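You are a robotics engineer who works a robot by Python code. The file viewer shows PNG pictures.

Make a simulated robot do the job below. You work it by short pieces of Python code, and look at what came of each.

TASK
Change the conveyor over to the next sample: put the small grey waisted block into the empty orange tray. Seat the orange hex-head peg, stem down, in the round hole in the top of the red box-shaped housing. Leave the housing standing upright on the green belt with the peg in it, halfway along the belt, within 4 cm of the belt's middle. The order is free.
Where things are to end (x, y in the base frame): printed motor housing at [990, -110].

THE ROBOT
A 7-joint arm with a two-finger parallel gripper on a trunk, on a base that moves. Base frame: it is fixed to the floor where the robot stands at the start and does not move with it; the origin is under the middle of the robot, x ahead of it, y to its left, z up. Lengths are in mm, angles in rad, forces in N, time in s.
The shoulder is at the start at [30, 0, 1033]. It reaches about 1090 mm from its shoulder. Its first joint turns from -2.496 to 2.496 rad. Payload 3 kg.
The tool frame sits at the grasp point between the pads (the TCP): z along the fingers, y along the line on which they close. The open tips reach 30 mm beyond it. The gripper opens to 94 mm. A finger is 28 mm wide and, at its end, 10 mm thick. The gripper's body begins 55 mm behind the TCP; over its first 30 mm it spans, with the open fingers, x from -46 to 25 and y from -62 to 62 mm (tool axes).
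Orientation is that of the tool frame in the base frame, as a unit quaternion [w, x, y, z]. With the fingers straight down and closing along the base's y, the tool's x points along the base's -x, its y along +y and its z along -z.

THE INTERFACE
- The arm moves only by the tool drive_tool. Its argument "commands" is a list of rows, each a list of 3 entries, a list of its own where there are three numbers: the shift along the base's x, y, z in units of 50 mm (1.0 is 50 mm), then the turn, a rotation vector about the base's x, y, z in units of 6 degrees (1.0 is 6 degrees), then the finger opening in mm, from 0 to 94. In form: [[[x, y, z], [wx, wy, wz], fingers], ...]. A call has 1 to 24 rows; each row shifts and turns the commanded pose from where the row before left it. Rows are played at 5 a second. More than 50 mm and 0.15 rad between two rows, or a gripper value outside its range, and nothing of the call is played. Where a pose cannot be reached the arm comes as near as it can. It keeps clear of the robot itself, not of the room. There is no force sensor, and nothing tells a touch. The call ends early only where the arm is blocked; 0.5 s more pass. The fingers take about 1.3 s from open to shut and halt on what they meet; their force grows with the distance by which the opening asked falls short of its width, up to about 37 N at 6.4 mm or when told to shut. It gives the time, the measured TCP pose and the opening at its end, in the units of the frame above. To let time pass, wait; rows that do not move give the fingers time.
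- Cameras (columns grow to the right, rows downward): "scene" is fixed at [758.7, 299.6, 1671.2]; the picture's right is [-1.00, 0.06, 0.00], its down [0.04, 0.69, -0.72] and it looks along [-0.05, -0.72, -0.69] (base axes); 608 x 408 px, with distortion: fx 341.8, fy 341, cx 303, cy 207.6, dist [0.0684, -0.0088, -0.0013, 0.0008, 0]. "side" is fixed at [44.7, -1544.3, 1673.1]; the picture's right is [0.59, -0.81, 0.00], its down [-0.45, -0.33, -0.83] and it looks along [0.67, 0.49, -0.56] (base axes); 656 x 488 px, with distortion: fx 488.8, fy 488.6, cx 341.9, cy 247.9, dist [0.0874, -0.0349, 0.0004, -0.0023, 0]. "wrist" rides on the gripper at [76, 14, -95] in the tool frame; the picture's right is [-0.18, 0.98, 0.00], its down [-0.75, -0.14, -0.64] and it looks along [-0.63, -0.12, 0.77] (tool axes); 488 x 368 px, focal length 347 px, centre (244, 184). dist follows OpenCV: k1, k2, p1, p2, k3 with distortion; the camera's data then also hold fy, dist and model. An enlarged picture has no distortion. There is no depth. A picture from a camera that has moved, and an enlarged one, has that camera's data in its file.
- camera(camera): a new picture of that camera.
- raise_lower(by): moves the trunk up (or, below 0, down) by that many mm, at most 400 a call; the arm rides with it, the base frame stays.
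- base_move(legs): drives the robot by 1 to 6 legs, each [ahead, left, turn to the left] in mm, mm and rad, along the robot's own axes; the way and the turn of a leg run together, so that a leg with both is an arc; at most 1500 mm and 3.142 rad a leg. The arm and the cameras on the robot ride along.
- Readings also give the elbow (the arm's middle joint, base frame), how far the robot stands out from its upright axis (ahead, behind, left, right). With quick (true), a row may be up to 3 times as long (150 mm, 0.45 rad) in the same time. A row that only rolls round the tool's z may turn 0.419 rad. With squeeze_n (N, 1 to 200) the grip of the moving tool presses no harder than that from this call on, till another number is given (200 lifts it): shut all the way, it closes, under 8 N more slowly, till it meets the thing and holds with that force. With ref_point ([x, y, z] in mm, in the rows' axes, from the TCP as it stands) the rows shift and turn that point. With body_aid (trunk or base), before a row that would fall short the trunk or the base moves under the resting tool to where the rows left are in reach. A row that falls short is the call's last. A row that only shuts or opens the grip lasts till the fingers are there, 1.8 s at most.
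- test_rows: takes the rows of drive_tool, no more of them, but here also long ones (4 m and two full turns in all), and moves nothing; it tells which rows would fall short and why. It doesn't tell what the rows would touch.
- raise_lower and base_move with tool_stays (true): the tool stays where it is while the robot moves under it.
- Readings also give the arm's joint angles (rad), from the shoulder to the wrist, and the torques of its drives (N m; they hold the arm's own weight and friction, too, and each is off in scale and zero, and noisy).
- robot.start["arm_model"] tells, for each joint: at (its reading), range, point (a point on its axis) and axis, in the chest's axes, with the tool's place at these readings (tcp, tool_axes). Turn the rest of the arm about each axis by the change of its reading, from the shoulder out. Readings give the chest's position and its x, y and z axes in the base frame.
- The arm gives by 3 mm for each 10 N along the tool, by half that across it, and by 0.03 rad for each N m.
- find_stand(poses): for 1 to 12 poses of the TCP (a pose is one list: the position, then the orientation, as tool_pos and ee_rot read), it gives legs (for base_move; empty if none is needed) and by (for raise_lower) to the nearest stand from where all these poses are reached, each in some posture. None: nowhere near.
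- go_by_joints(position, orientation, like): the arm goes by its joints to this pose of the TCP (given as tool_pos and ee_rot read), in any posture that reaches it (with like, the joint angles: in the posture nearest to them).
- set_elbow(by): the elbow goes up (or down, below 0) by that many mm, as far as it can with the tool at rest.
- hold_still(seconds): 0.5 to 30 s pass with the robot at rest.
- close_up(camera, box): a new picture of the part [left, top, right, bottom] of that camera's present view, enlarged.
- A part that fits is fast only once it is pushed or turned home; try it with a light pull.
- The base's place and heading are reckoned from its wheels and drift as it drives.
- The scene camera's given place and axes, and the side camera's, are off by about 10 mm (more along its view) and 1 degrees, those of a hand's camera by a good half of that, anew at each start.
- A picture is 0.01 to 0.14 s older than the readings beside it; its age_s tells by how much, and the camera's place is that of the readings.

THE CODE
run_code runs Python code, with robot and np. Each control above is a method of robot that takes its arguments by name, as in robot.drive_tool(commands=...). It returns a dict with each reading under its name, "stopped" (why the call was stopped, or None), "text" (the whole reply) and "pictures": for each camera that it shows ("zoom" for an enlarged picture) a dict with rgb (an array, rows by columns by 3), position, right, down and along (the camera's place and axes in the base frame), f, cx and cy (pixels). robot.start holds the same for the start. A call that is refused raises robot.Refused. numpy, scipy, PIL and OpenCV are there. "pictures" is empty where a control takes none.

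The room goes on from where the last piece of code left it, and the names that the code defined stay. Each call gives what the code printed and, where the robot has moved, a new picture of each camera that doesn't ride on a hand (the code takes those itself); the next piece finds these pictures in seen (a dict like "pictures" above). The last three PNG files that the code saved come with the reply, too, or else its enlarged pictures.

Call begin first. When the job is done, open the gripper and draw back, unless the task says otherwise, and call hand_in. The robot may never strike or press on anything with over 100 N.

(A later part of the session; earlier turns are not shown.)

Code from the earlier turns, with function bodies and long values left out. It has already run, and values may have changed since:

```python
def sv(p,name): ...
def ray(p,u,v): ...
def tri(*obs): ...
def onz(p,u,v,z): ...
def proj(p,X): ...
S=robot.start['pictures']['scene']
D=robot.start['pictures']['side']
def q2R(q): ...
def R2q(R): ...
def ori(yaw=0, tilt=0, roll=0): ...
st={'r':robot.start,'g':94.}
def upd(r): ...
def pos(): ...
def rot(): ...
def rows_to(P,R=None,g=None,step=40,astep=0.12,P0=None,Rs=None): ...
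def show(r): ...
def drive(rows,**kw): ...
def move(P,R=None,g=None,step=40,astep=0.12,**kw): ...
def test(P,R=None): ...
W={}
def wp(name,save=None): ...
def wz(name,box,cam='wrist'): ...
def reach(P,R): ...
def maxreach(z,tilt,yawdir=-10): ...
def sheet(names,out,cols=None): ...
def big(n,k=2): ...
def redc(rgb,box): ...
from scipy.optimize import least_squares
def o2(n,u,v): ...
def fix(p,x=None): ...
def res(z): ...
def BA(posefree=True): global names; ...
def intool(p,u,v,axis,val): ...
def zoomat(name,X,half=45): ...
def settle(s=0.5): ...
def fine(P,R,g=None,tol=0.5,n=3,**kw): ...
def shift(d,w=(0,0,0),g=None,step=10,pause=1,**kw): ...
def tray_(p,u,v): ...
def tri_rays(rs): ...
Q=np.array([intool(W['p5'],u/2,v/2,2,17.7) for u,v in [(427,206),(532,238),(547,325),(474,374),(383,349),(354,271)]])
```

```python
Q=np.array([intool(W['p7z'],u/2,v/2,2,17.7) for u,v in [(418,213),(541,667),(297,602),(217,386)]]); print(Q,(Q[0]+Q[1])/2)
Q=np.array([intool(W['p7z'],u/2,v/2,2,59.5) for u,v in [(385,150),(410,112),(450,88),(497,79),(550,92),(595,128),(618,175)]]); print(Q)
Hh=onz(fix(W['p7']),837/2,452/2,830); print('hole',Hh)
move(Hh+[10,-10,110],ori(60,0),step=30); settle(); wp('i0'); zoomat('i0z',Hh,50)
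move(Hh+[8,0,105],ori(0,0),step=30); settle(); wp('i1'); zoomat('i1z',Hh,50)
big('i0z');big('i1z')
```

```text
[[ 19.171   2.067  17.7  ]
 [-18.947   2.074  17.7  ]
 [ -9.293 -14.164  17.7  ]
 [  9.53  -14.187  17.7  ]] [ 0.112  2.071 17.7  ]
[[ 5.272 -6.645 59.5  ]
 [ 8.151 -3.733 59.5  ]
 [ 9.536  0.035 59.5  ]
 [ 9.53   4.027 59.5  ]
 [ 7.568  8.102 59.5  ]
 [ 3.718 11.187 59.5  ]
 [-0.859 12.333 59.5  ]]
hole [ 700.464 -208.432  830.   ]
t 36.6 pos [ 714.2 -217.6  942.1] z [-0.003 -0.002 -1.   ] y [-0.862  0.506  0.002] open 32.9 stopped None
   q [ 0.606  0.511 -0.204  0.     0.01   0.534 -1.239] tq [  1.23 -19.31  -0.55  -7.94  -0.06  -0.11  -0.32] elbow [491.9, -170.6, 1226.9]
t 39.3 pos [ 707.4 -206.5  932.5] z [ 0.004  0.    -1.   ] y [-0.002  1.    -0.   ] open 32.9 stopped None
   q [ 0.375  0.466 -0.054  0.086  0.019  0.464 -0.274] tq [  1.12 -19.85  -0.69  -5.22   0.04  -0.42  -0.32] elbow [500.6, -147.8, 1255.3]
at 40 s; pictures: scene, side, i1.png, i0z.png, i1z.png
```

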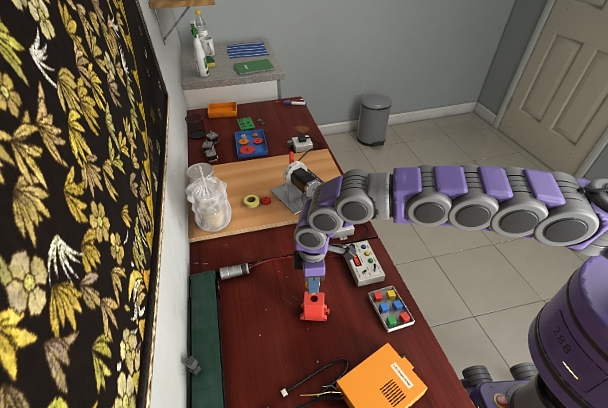

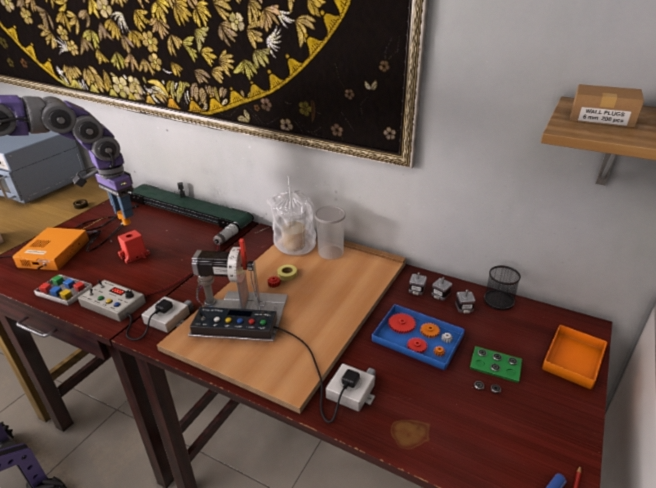

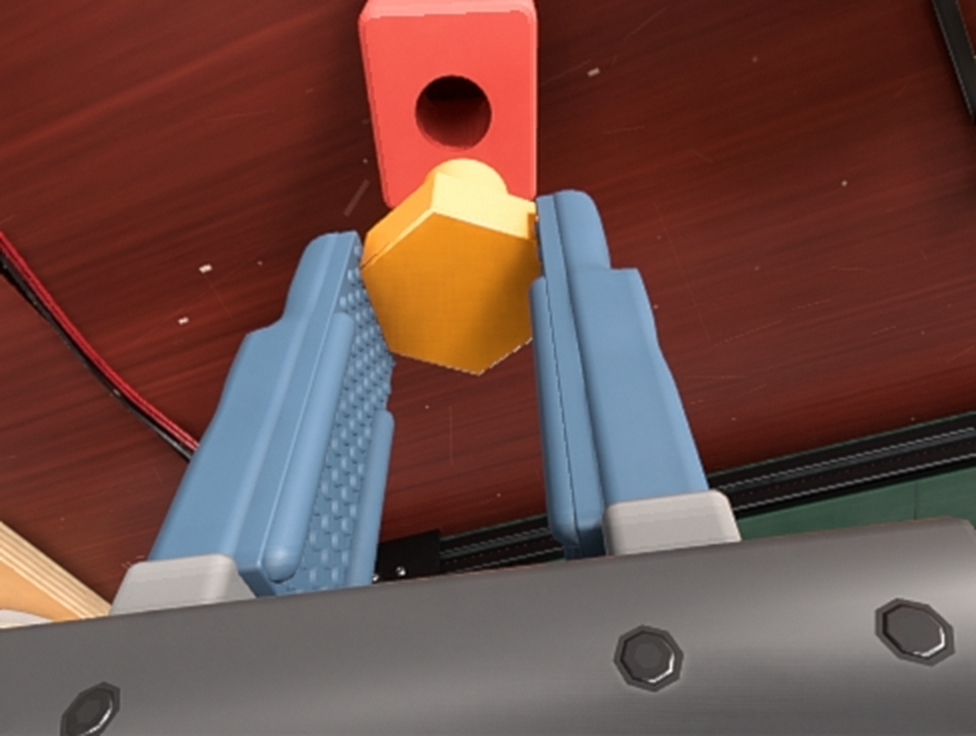

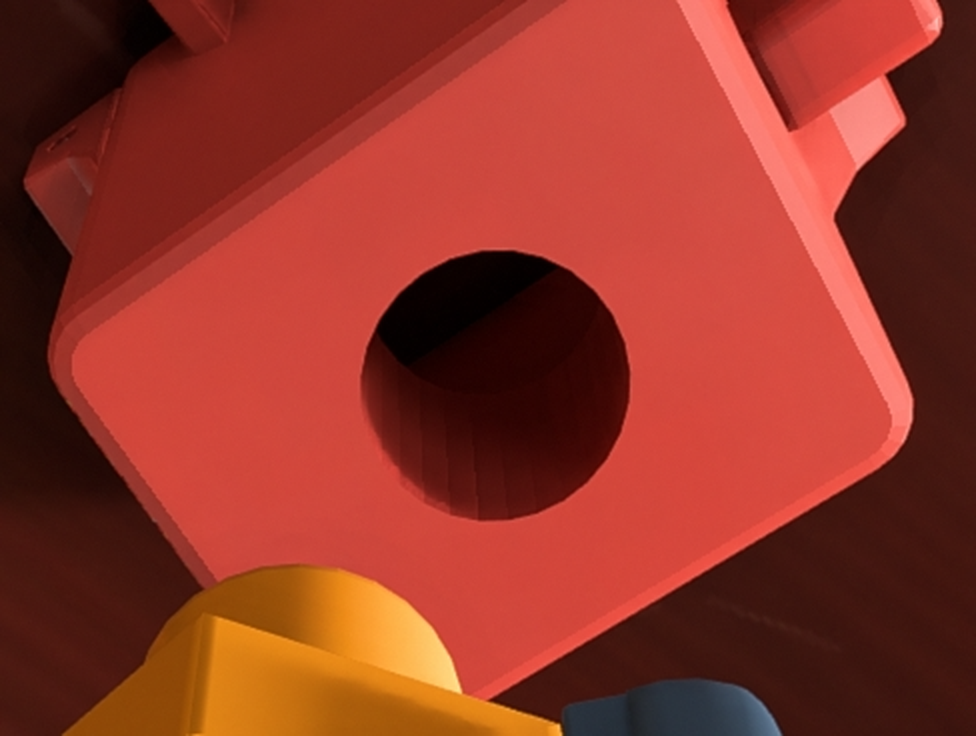

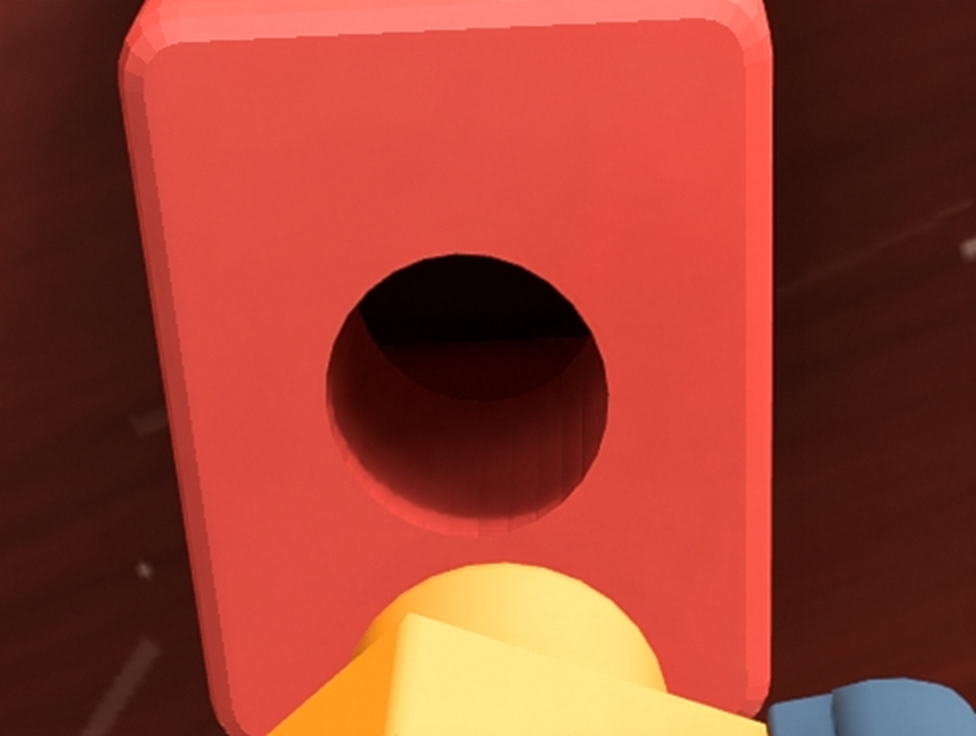

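```python
def circ(Q):
    Q=np.array(Q)[:,:2]; A=np.c_[2*Q,np.ones(len(Q))]; s=np.linalg.lstsq(A,(Q**2).sum(1),rcond=None)[0]
    return s[:2],np.sqrt(s[2]+s[:2]@s[:2])
e0=[(361,383),(631,383),(496,250),(496,520),(380,325),(555,264),(600,470),(400,480)]
e1=[(326,394),(609,394),(464,254),(474,536),(358,306),(586,322),(570,497),(375,495)]
for z in (826,828,830,832):
    print(z,[circ([onz(fix(W[n]),u/2,v/2,z) for u,v in e]) for n,e in (('i0z',e0),('i1z',e1))], onz(fix(W['p7']),837/2,452/2,z))
stem=[(385,150),(410,112),(450,88),(497,79),(550,92),(595,128),(618,175)]
print(circ([intool(W['p7z'],u/2,v/2,2,59.5) for u,v in stem[1:-1]]))
print([onz(fix(W['i1z']),u/2,v/2,829) for u,v in [(120,70),(212,700),(772,60),(769,690)]])
```

```text
826 [(array([ 701.914, -206.112]), np.float64(10.821398315616385)), (array([ 703.644, -211.172]), np.float64(10.807175854399674))] [ 703.576 -204.276  826.   ]
828 [(array([ 701.516, -206.698]), np.float64(10.716742018419463)), (array([ 702.948, -210.943]), np.float64(10.696800148581953))] [ 702.02  -206.354  828.   ]
830 [(array([ 701.119, -207.285]), np.float64(10.612085721262538)), (array([ 702.252, -210.713]), np.float64(10.586424442780482))] [ 700.464 -208.432  830.   ]
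832 [(array([ 700.721, -207.871]), np.float64(10.50742942403047)), (array([ 701.556, -210.484]), np.float64(10.476048736973551))] [ 698.909 -210.511  832.   ]
(array([-0.61 ,  1.793]), np.float64(10.341775407407457))
[array([ 675.434, -229.614,  829.   ]), array([ 722.503, -236.916,  829.   ]), array([ 683.541, -184.805,  829.   ]), array([ 730.422, -192.012,  829.   ])]
at 40 s; pictures: none, as the robot has not moved
```

```python
d=np.array([702.2,-212.7,896])-pos()
shift([d[0],d[1],0],step=10,pause=0); shift([0,0,d[2]],step=10,pause=2)
def zfix(name,cam,X,half):
    p=S if cam=='scene' else D
    u,v=proj(p,X); hw=half*p['rgb'].shape[1]/p['rgb'].shape[0]
    return wz(name,[round(u-hw),round(v-half),round(u+hw),round(v+half)],cam)
def look(n):
    wz(n,[190,55,272,117]); big(n)
    wz(n+'s',[114,214,148,246],'side')
    wz(n+'c',[295,278,337,310],'scene')
look('i2')
```

```text
t 40.4 pos [ 701.3 -213.4  933.1] z [ 0.004  0.    -1.   ] y [-0.004  1.    -0.   ] open 32.9 stopped None
   q [ 0.382  0.461 -0.052  0.096  0.021  0.456 -0.288] tq [  0.97 -20.67  -0.54  -8.81   0.03   0.07  -0.25] elbow [494.4, -150.7, 1258.2]
t 41.8 pos [ 700.7 -212.7  896.9] z [ 0.004  0.    -1.   ] y [-0.004  1.    -0.   ] open 32.9 stopped None
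   q [ 0.38   0.48  -0.051  0.096  0.014  0.438 -0.288] tq [  1.15 -19.57  -0.3   -7.36   0.11  -0.08  -0.37] elbow [498.4, -153.8, 1233.7]
at 42 s; pictures: scene, side, i2.png, i2s.png, i2c.png
```

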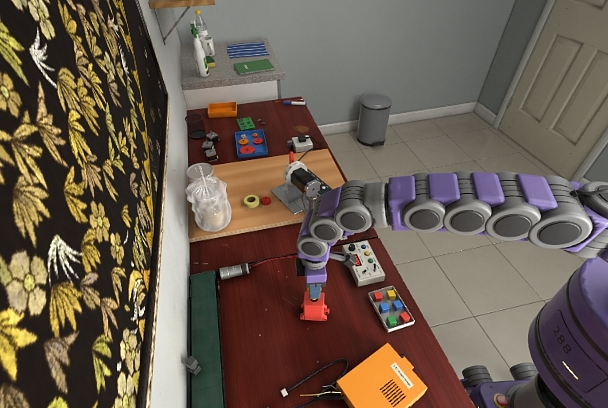

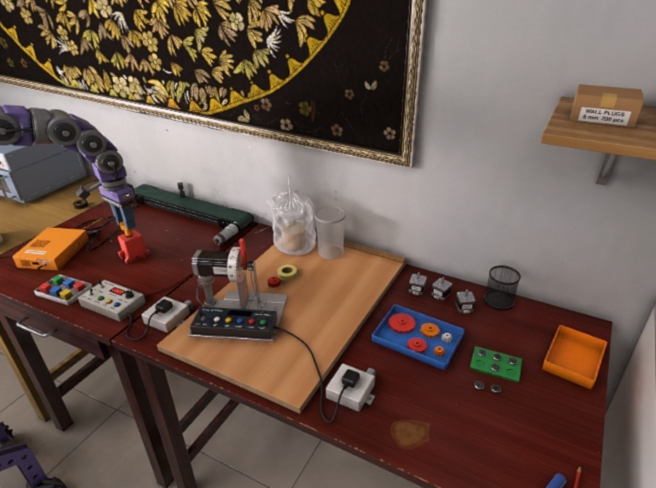

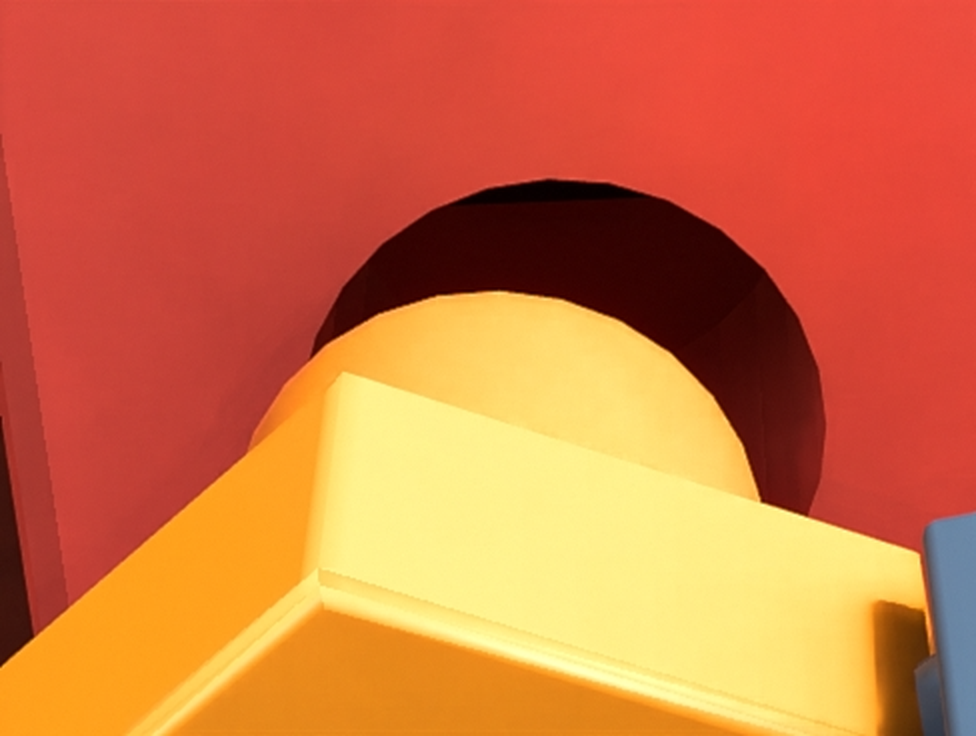

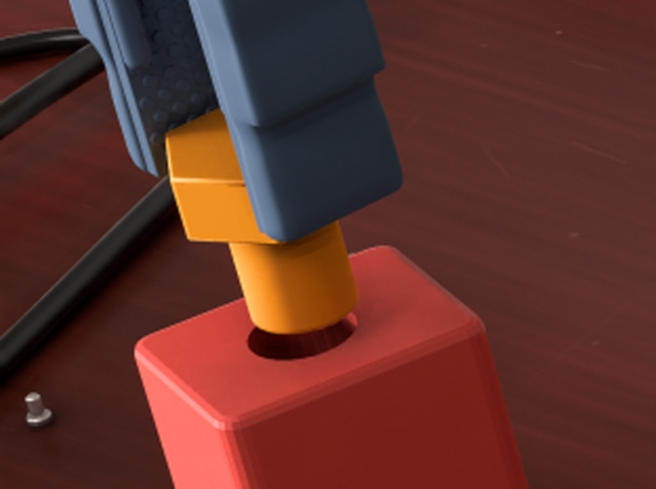

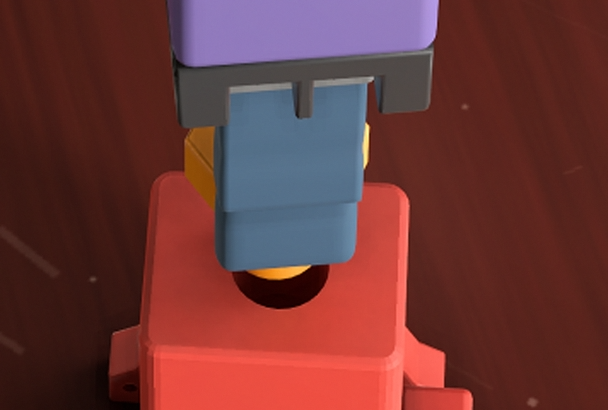

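```python
def circ_r(Q,r):
    Q=np.array(Q)[:,:2]; c0,_=circ(Q)
    return least_squares(lambda c:np.linalg.norm(Q-c,axis=1)-r,c0).x
hp=[(311,355),(334,299),(380,246),(440,207),(490,188),(555,179),(610,183),(665,198),(720,230),(765,268),(800,318),(821,375),(826,430),(822,475),(808,515)]
sp=[(249,447),(285,385),(330,342),(380,313),(440,296),(500,291),(560,299),(620,321),(670,353),(712,395),(742,440),(761,495)]
p=W['i2']; zs=pos()[2]-59.6
for zh in (829,830,831):
    ch=circ([onz(fix(p),u/2,v/2,zh) for u,v in hp]); cs=circ([onz(fix(p),u/2,v/2,zs) for u,v in sp]); print(zh,ch,cs,ch[0]-cs[0])
# side view: centre of the hole's ellipse, centre of the stem's end
q=W['i2s']
Xh=onz(q,302,334,830); 
for dz in (5,6,7,8,9,10): print(dz, Xh-onz(q,301,308,830+dz))
print(q['position'],ray(q,302,334)[1])
```

```text
829 (array([ 703.818, -211.175]), np.float64(10.744212319093362)) (array([ 704.104, -213.75 ]), np.float64(10.512481667017182)) [-0.286  2.575]
830 (array([ 703.358, -211.068]), np.float64(10.676006038705328)) (array([ 704.104, -213.75 ]), np.float64(10.512481667017182)) [-0.746  2.682]
831 (array([ 702.898, -210.96 ]), np.float64(10.60779975825436)) (array([ 704.104, -213.75 ]), np.float64(10.512481667017182)) [-1.207  2.79 ]
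5 [-1.862 -1.081 -5.   ]
6 [-1.063  0.494 -6.   ]
7 [-0.265  2.068 -7.   ]
8 [ 0.534  3.643 -8.   ]
9 [ 1.332  5.217 -9.   ]
10 [  2.131   6.792 -10.   ]
[   44.7 -1544.3  1673.1] [ 0.392  0.775 -0.496]
at 42 s; pictures: none, as the robot has not moved
```

```python
shift([-0.3,2.65,-4],step=3,pause=2); look('i3')
```

```text
t 42.7 pos [ 701.8 -211.2  891.9] z [ 0.004  0.    -1.   ] y [-0.004  1.    -0.   ] open 32.9 stopped None
   q [ 0.377  0.482 -0.051  0.094  0.014  0.436 -0.283] tq [  0.41 -20.45  -0.28  -7.79   0.03  -0.02  -0.24] elbow [497.8, -154.3, 1228.2]
at 43 s; pictures: scene, side, i3.png, i3s.png, i3c.png
```

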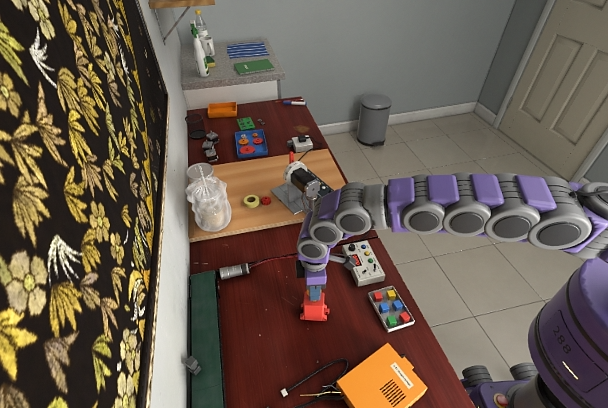

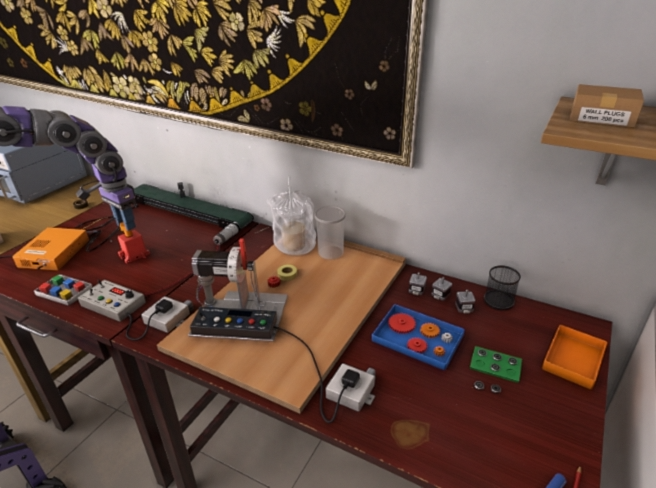

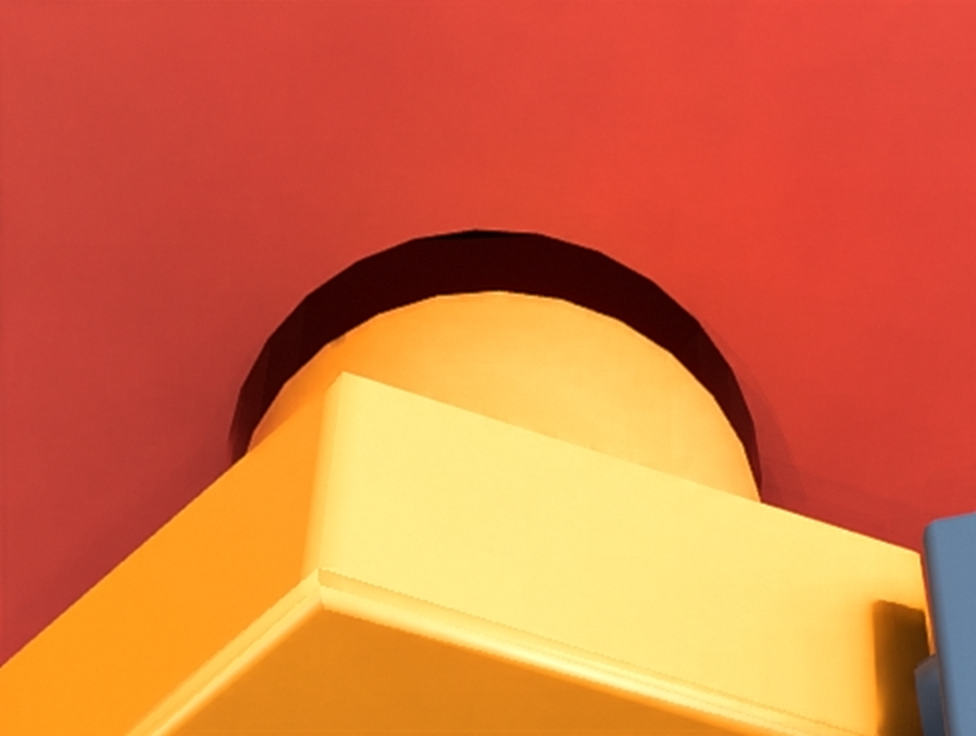

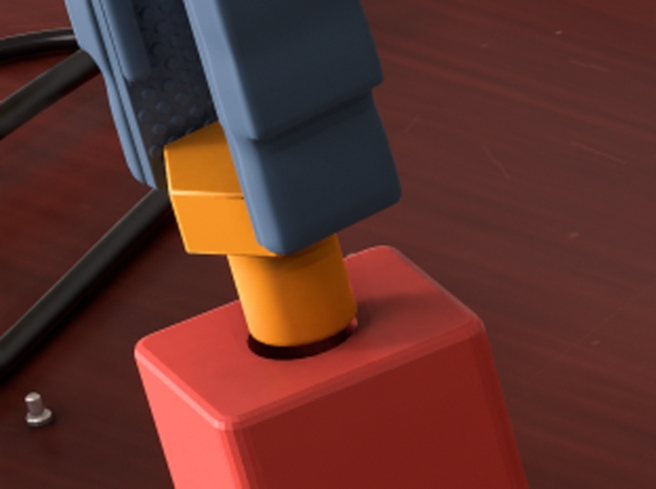

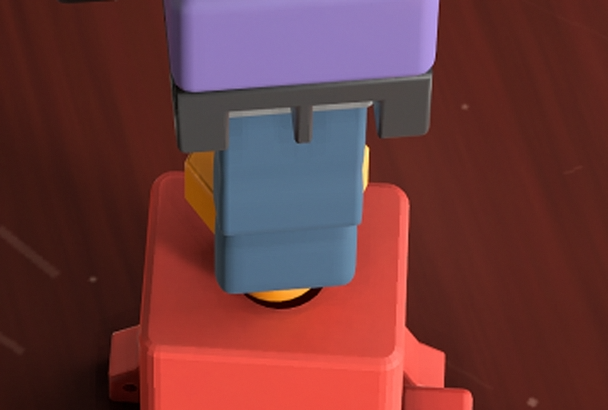

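```python
shift([-0.45,-0.1,-1],step=3,pause=1); shift([0,0,-6],step=2,pause=2); look('i4')
```

```text
t 43.1 pos [ 701.7 -211.2  892. ] z [ 0.004  0.    -1.   ] y [-0.004  1.    -0.   ] open 32.9 stopped None
   q [ 0.377  0.482 -0.051  0.094  0.014  0.436 -0.283] tq [  1.39 -19.52  -0.43  -7.31   0.11  -0.07  -0.33] elbow [497.8, -154.3, 1228.2]
t 44.2 pos [ 701.8 -210.7  889.5] z [ 0.006  0.    -1.   ] y [-0.004  1.    -0.   ] open 32.9 stopped None
   q [ 0.379  0.485 -0.051  0.094  0.014  0.435 -0.286] tq [ 1.65 -6.36  0.14  0.49 -0.29 -0.23 -0.31] elbow [500.6, -154.5, 1227.3]
at 44 s; pictures: scene, side, i4.png, i4s.png, i4c.png
```

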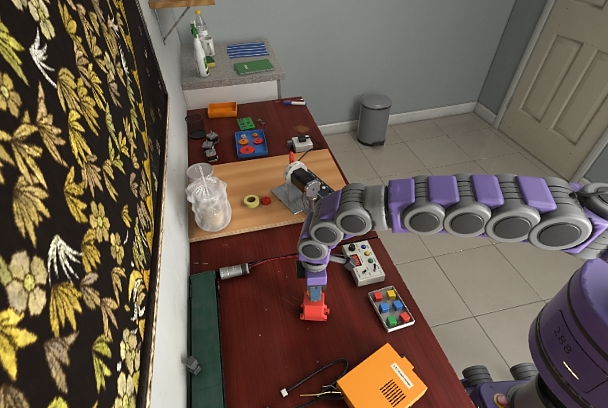

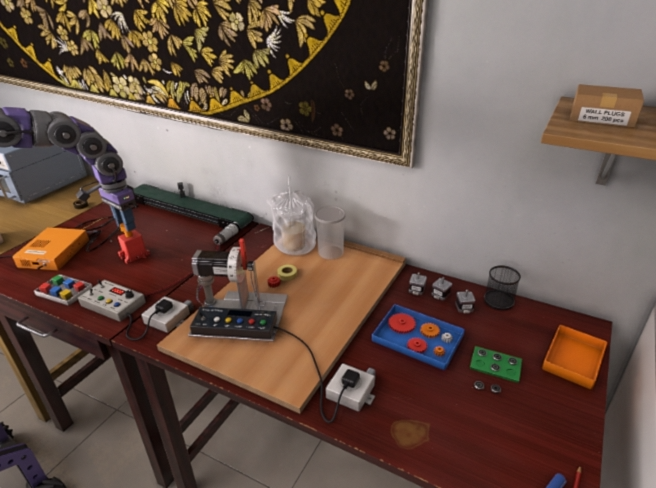

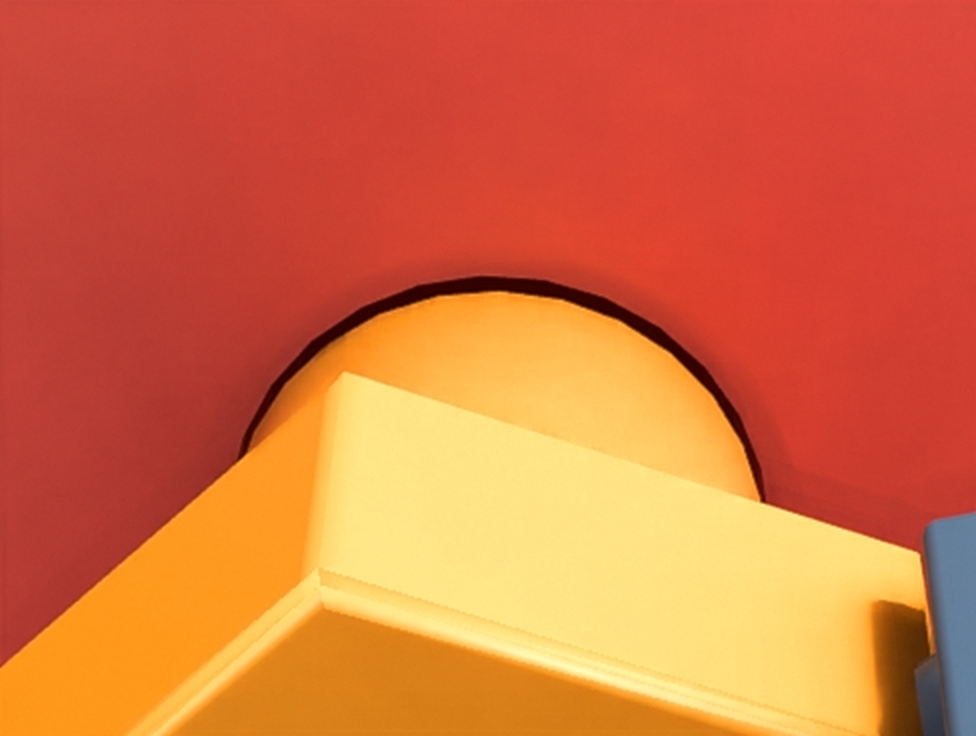

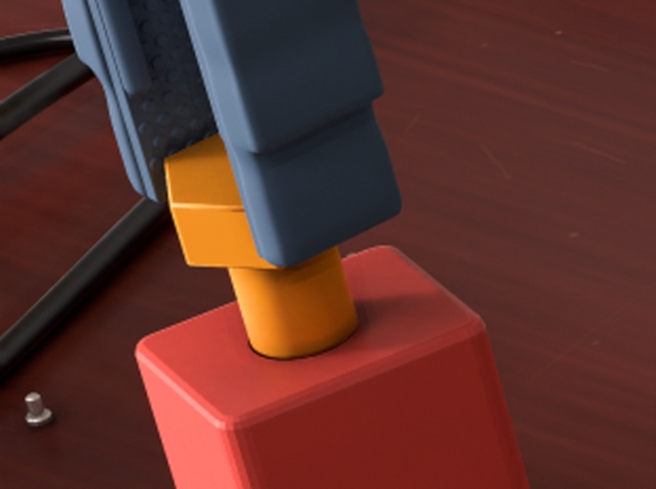

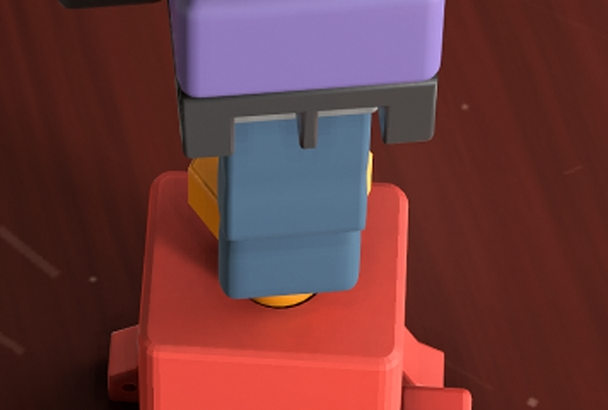

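```python
shift([0,0,4.2],step=3,pause=1); shift([-0.4,-0.05,0],step=3,pause=2); wz('i5a',[190,55,272,117]); big('i5a')
shift([0,0,-2.5],step=1,pause=2); wz('i5',[190,55,272,117]); big('i5'); wz('i5s',[114,214,148,246],'side')
```

```text
t 45.0 pos [ 702.1 -210.8  889.7] z [ 0.004  0.    -1.   ] y [-0.004  1.    -0.   ] open 32.9 stopped None
   q [ 0.377  0.483 -0.051  0.096  0.014  0.435 -0.283] tq [  0.94 -19.69  -0.71  -6.98   0.04  -0.22  -0.28] elbow [499.9, -152.7, 1227.5]
t 45.7 pos [ 700.5 -211.2  890. ] z [ 0.004  0.    -1.   ] y [-0.004  1.    -0.   ] open 32.9 stopped None
   q [ 0.379  0.482 -0.051  0.098  0.014  0.433 -0.286] tq [  0.78 -20.15  -0.58  -7.37   0.01  -0.16  -0.23] elbow [496.1, -153.1, 1230.7]
t 46.8 pos [ 700.6 -211.   889.8] z [ 0.004  0.    -1.   ] y [-0.004  1.    -0.   ] open 32.9 stopped None
   q [ 0.377  0.483 -0.051  0.096  0.01   0.435 -0.283] tq [ 0.54 -8.95 -1.21 -0.45  0.11  0.1  -0.26] elbow [498.8, -154.1, 1227.4]
at 47 s; pictures: scene, side, i5a.png, i5.png, i5s.png
```

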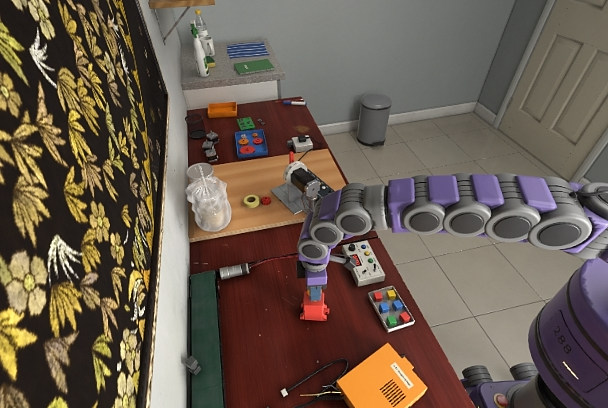

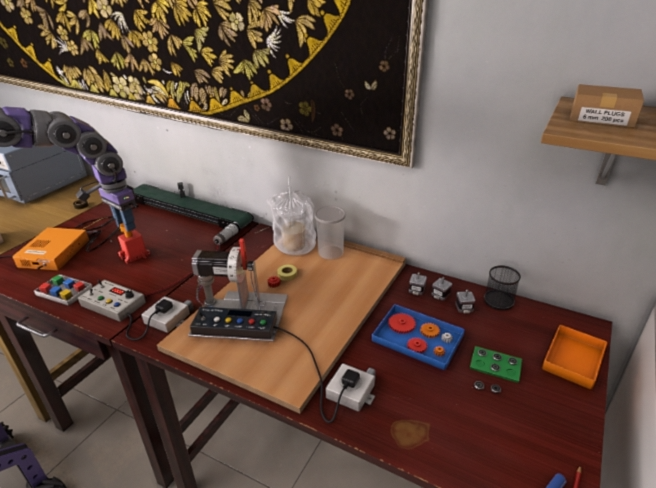

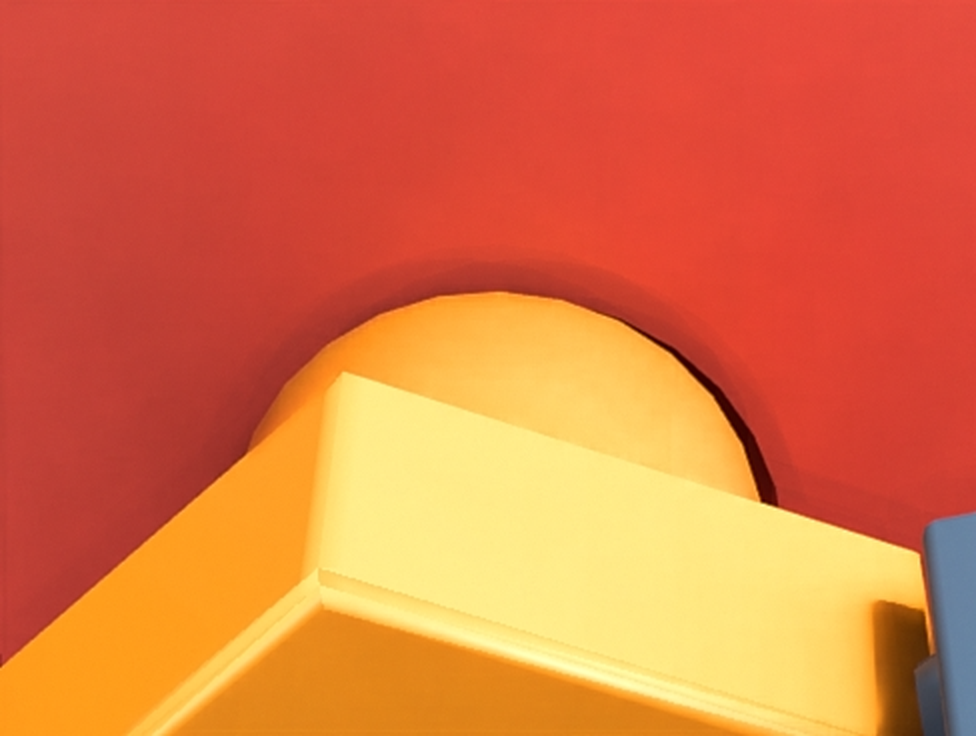

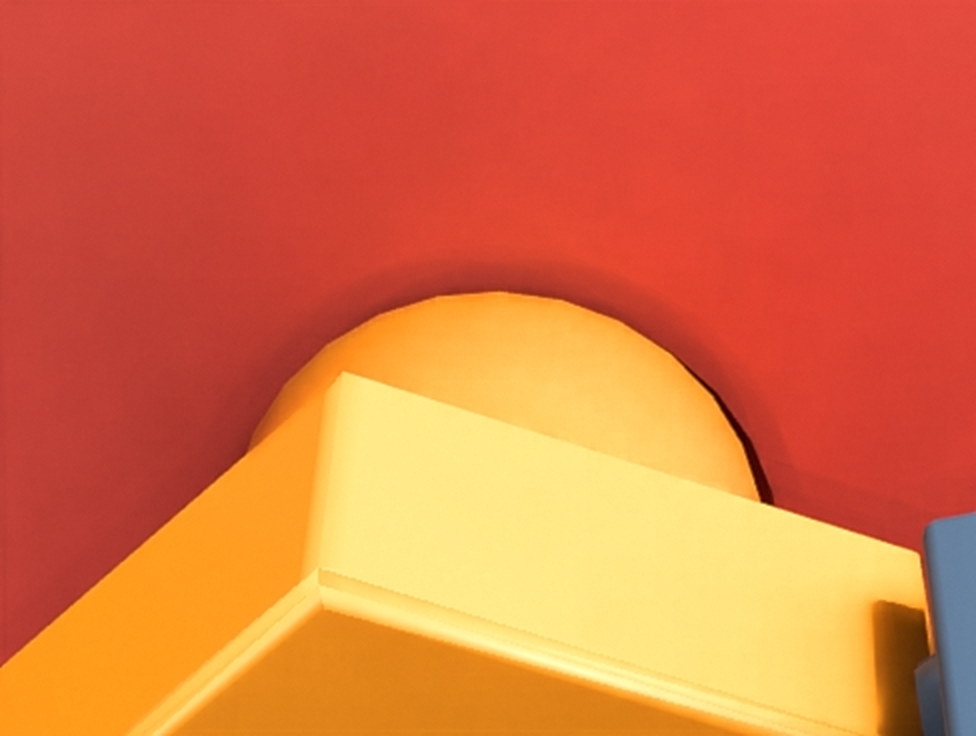

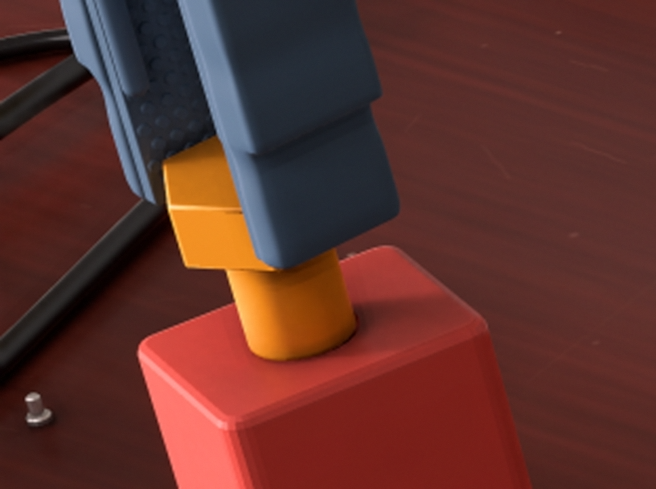

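```python
shift([0,0,3.0],step=3,pause=1); shift([0.45,0.3,0],step=3,pause=2); wz('i6a',[190,55,272,117]); big('i6a'); wz('i6s',[114,214,148,246],'side')
```

```text
t 47.4 pos [ 701.4 -211.   891.8] z [ 0.004  0.    -1.   ] y [-0.004  1.    -0.   ] open 32.9 stopped None
   q [ 0.379  0.482 -0.051  0.096  0.014  0.435 -0.286] tq [  0.42 -19.39  -0.86  -7.13   0.14  -0.3   -0.24] elbow [499.3, -152.5, 1230.8]
t 48.4 pos [ 701.5 -211.3  891.4] z [ 0.004  0.    -1.   ] y [-0.004  1.    -0.   ] open 32.9 stopped None
   q [ 0.377  0.483 -0.051  0.096  0.014  0.435 -0.284] tq [  1.37 -19.41  -0.75  -6.29   0.    -0.28  -0.35] elbow [501.1, -154.3, 1228.7]
at 48 s; pictures: scene, side, i6a.png, i6s.png
```

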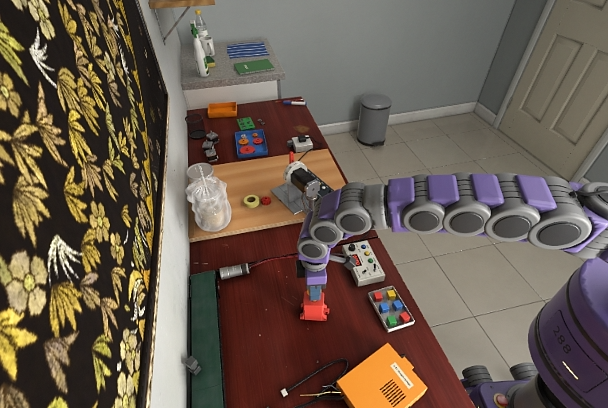

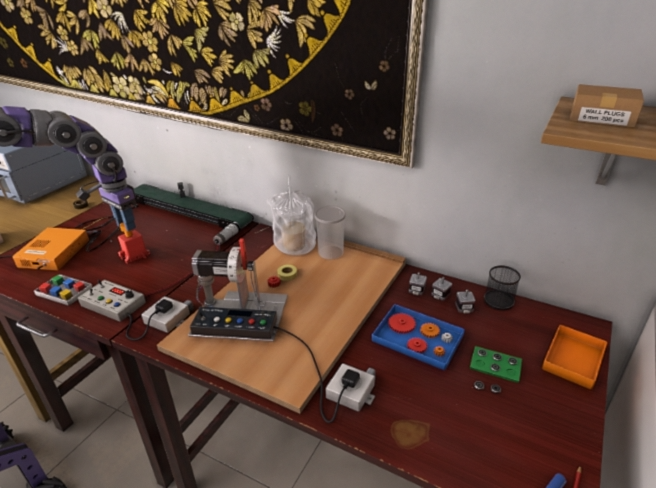

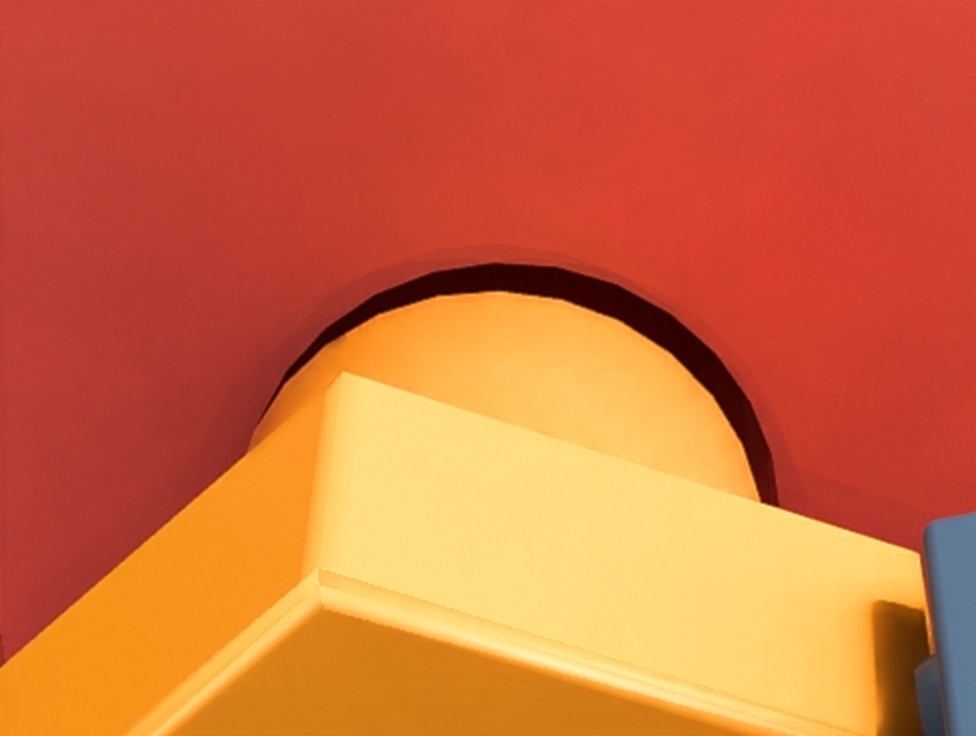

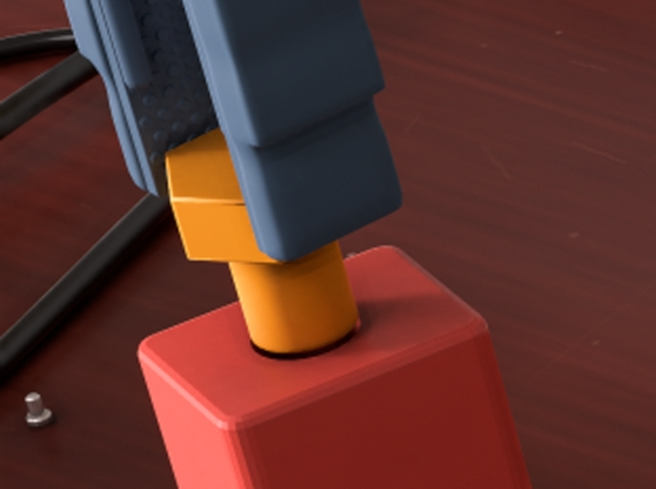

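```python
shift([-0.1,0.45,-0.8],step=3,pause=2); wz('i7a',[190,55,272,117]); big('i7a')
shift([0,0,-2.2],step=0.8,pause=2); wz('i7',[190,55,272,117]); big('i7'); wz('i7s',[114,214,148,246],'side')
```

```text
t 49.0 pos [ 702.2 -211.6  890.5] z [ 0.004  0.    -1.   ] y [-0.004  1.    -0.   ] open 32.9 stopped None
   q [ 0.377  0.483 -0.051  0.096  0.014  0.435 -0.284] tq [  1.36 -19.89  -0.48  -7.36   0.02  -0.18  -0.23] elbow [499.5, -152.4, 1226.2]
t 50.1 pos [ 701.2 -211.1  886.6] z [ 0.004  0.    -1.   ] y [-0.004  1.    -0.   ] open 32.9 stopped None
   q [ 0.377  0.485 -0.051  0.096  0.012  0.433 -0.283] tq [  0.79 -19.8   -1.05  -7.53   0.1   -0.07  -0.28] elbow [502.8, -152.4, 1227.7]
at 50 s; pictures: scene, side, i7a.png, i7.png, i7s.png
```

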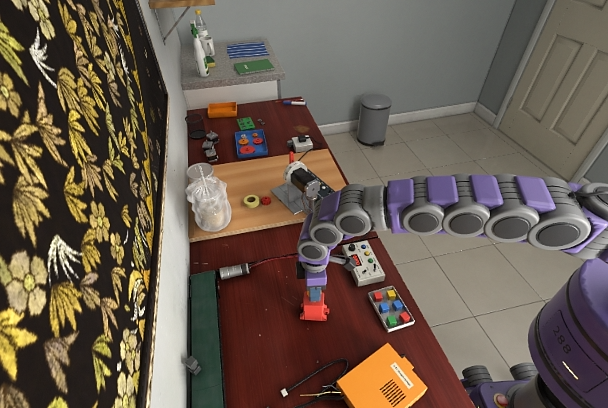

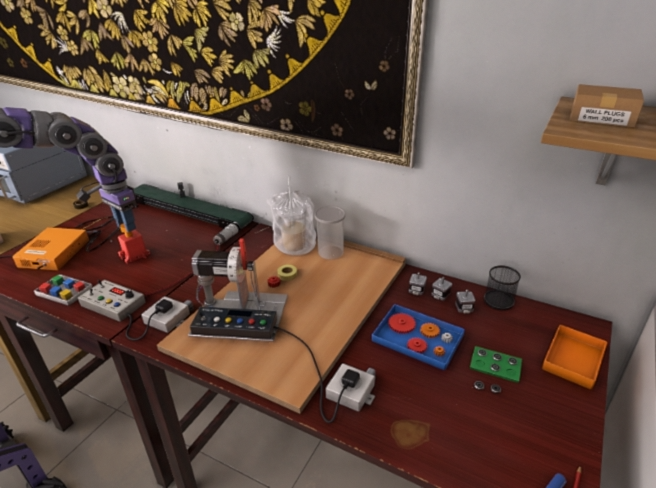

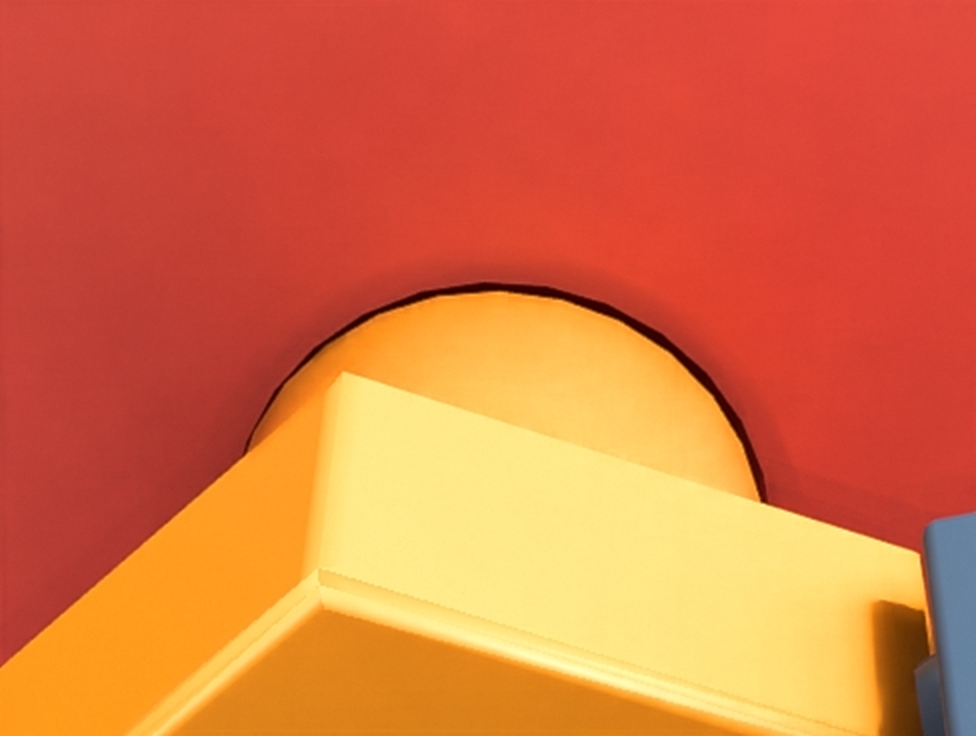

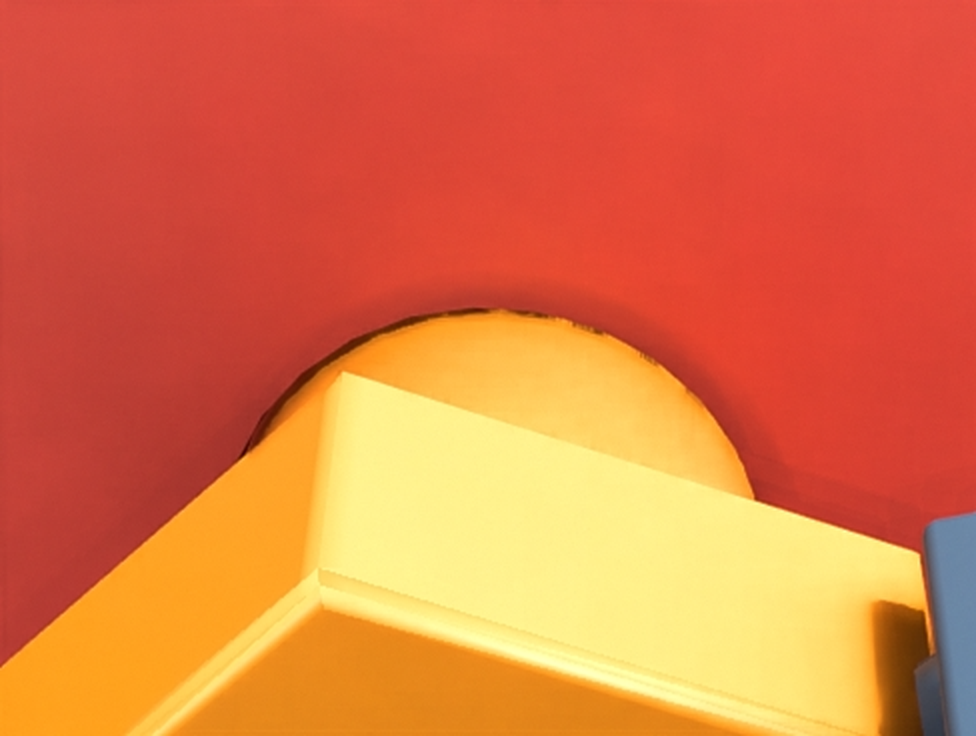

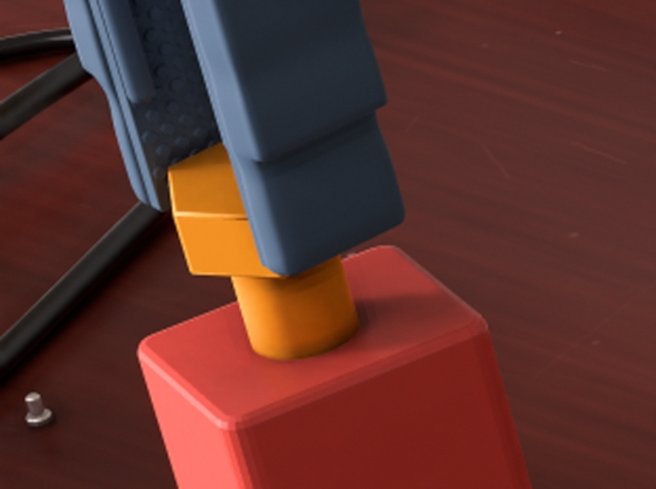

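```python
for dz in (4,4,4,4,4,3,1.5,1.5,1,1):
    r=shift([0,0,-dz],step=2,pause=2)
    if r['joint torques'][1]>-16: print('load'); break
wz('i8',[170,40,300,200]); big('i8'); wz('i8s',[108,218,154,266],'side')
```

```text
t 51.0 pos [ 701.3 -210.7  883.4] z [ 0.004  0.    -1.   ] y [-0.004  1.    -0.   ] open 32.9 stopped None
   q [ 0.375  0.487 -0.051  0.096  0.012  0.431 -0.283] tq [  0.62 -19.75  -0.58  -7.45   0.11  -0.21  -0.26] elbow [499.1, -151.9, 1222.1]
t 51.9 pos [ 700.8 -209.8  879.9] z [ 0.004  0.    -1.   ] y [-0.004  1.    -0.   ] open 32.9 stopped None
   q [ 0.375  0.489 -0.051  0.094  0.01   0.429 -0.283] tq [  1.02 -20.07  -0.22  -6.85   0.01  -0.19  -0.27] elbow [500.5, -151.4, 1222.2]
t 52.8 pos [ 700.5 -209.6  877.4] z [ 0.004  0.    -1.   ] y [-0.004  1.    -0.   ] open 32.9 stopped None
   q [ 0.375  0.492 -0.051  0.094  0.01   0.428 -0.281] tq [  1.56 -19.81  -0.63  -7.2    0.16  -0.03  -0.33] elbow [500.4, -153.2, 1212.9]
t 53.7 pos [ 700.9 -209.9  871.5] z [ 0.004  0.    -1.   ] y [-0.004  1.    -0.   ] open 32.9 stopped None
   q [ 0.375  0.494 -0.049  0.094  0.01   0.426 -0.283] tq [  1.23 -19.38  -0.57  -6.19   0.05  -0.1   -0.24] elbow [498.6, -151.1, 1213.0]
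t 54.6 pos [ 700.7 -211.6  868.7] z [ 0.004  0.    -1.   ] y [-0.004  1.    -0.   ] open 32.9 stopped None
   q [ 0.375  0.497 -0.049  0.094  0.009  0.424 -0.283] tq [  0.49 -19.53  -1.    -7.04  -0.03  -0.13  -0.25] elbow [500.7, -154.1, 1208.7]
t 55.5 pos [ 701.7 -210.4  865.5] z [ 0.004  0.    -1.   ] y [-0.004  1.    -0.   ] open 32.9 stopped None
   q [ 0.375  0.499 -0.049  0.091  0.009  0.424 -0.283] tq [  1.58 -18.81  -0.2   -6.89   0.03  -0.27  -0.31] elbow [502.9, -153.5, 1207.7]
t 56.2 pos [ 702.5 -209.6  864.5] z [ 0.004  0.    -1.   ] y [-0.004  1.    -0.   ] open 32.9 stopped None
   q [ 0.374  0.501 -0.049  0.091  0.007  0.424 -0.281] tq [  1.2  -18.23  -0.55  -5.08   0.12  -0.23  -0.29] elbow [501.5, -156.2, 1205.0]
t 56.9 pos [ 702.5 -209.5  864.5] z [ 0.004  0.    -1.   ] y [-0.004  1.    -0.   ] open 32.9 stopped None
   q [ 0.374  0.501 -0.049  0.089  0.005  0.426 -0.281] tq [  1.15 -11.02  -0.9   -1.57   0.23   0.61  -0.26] elbow [501.5, -156.2, 1205.0]
load
at 57 s; pictures: scene, side, i8.png, i8s.png
```

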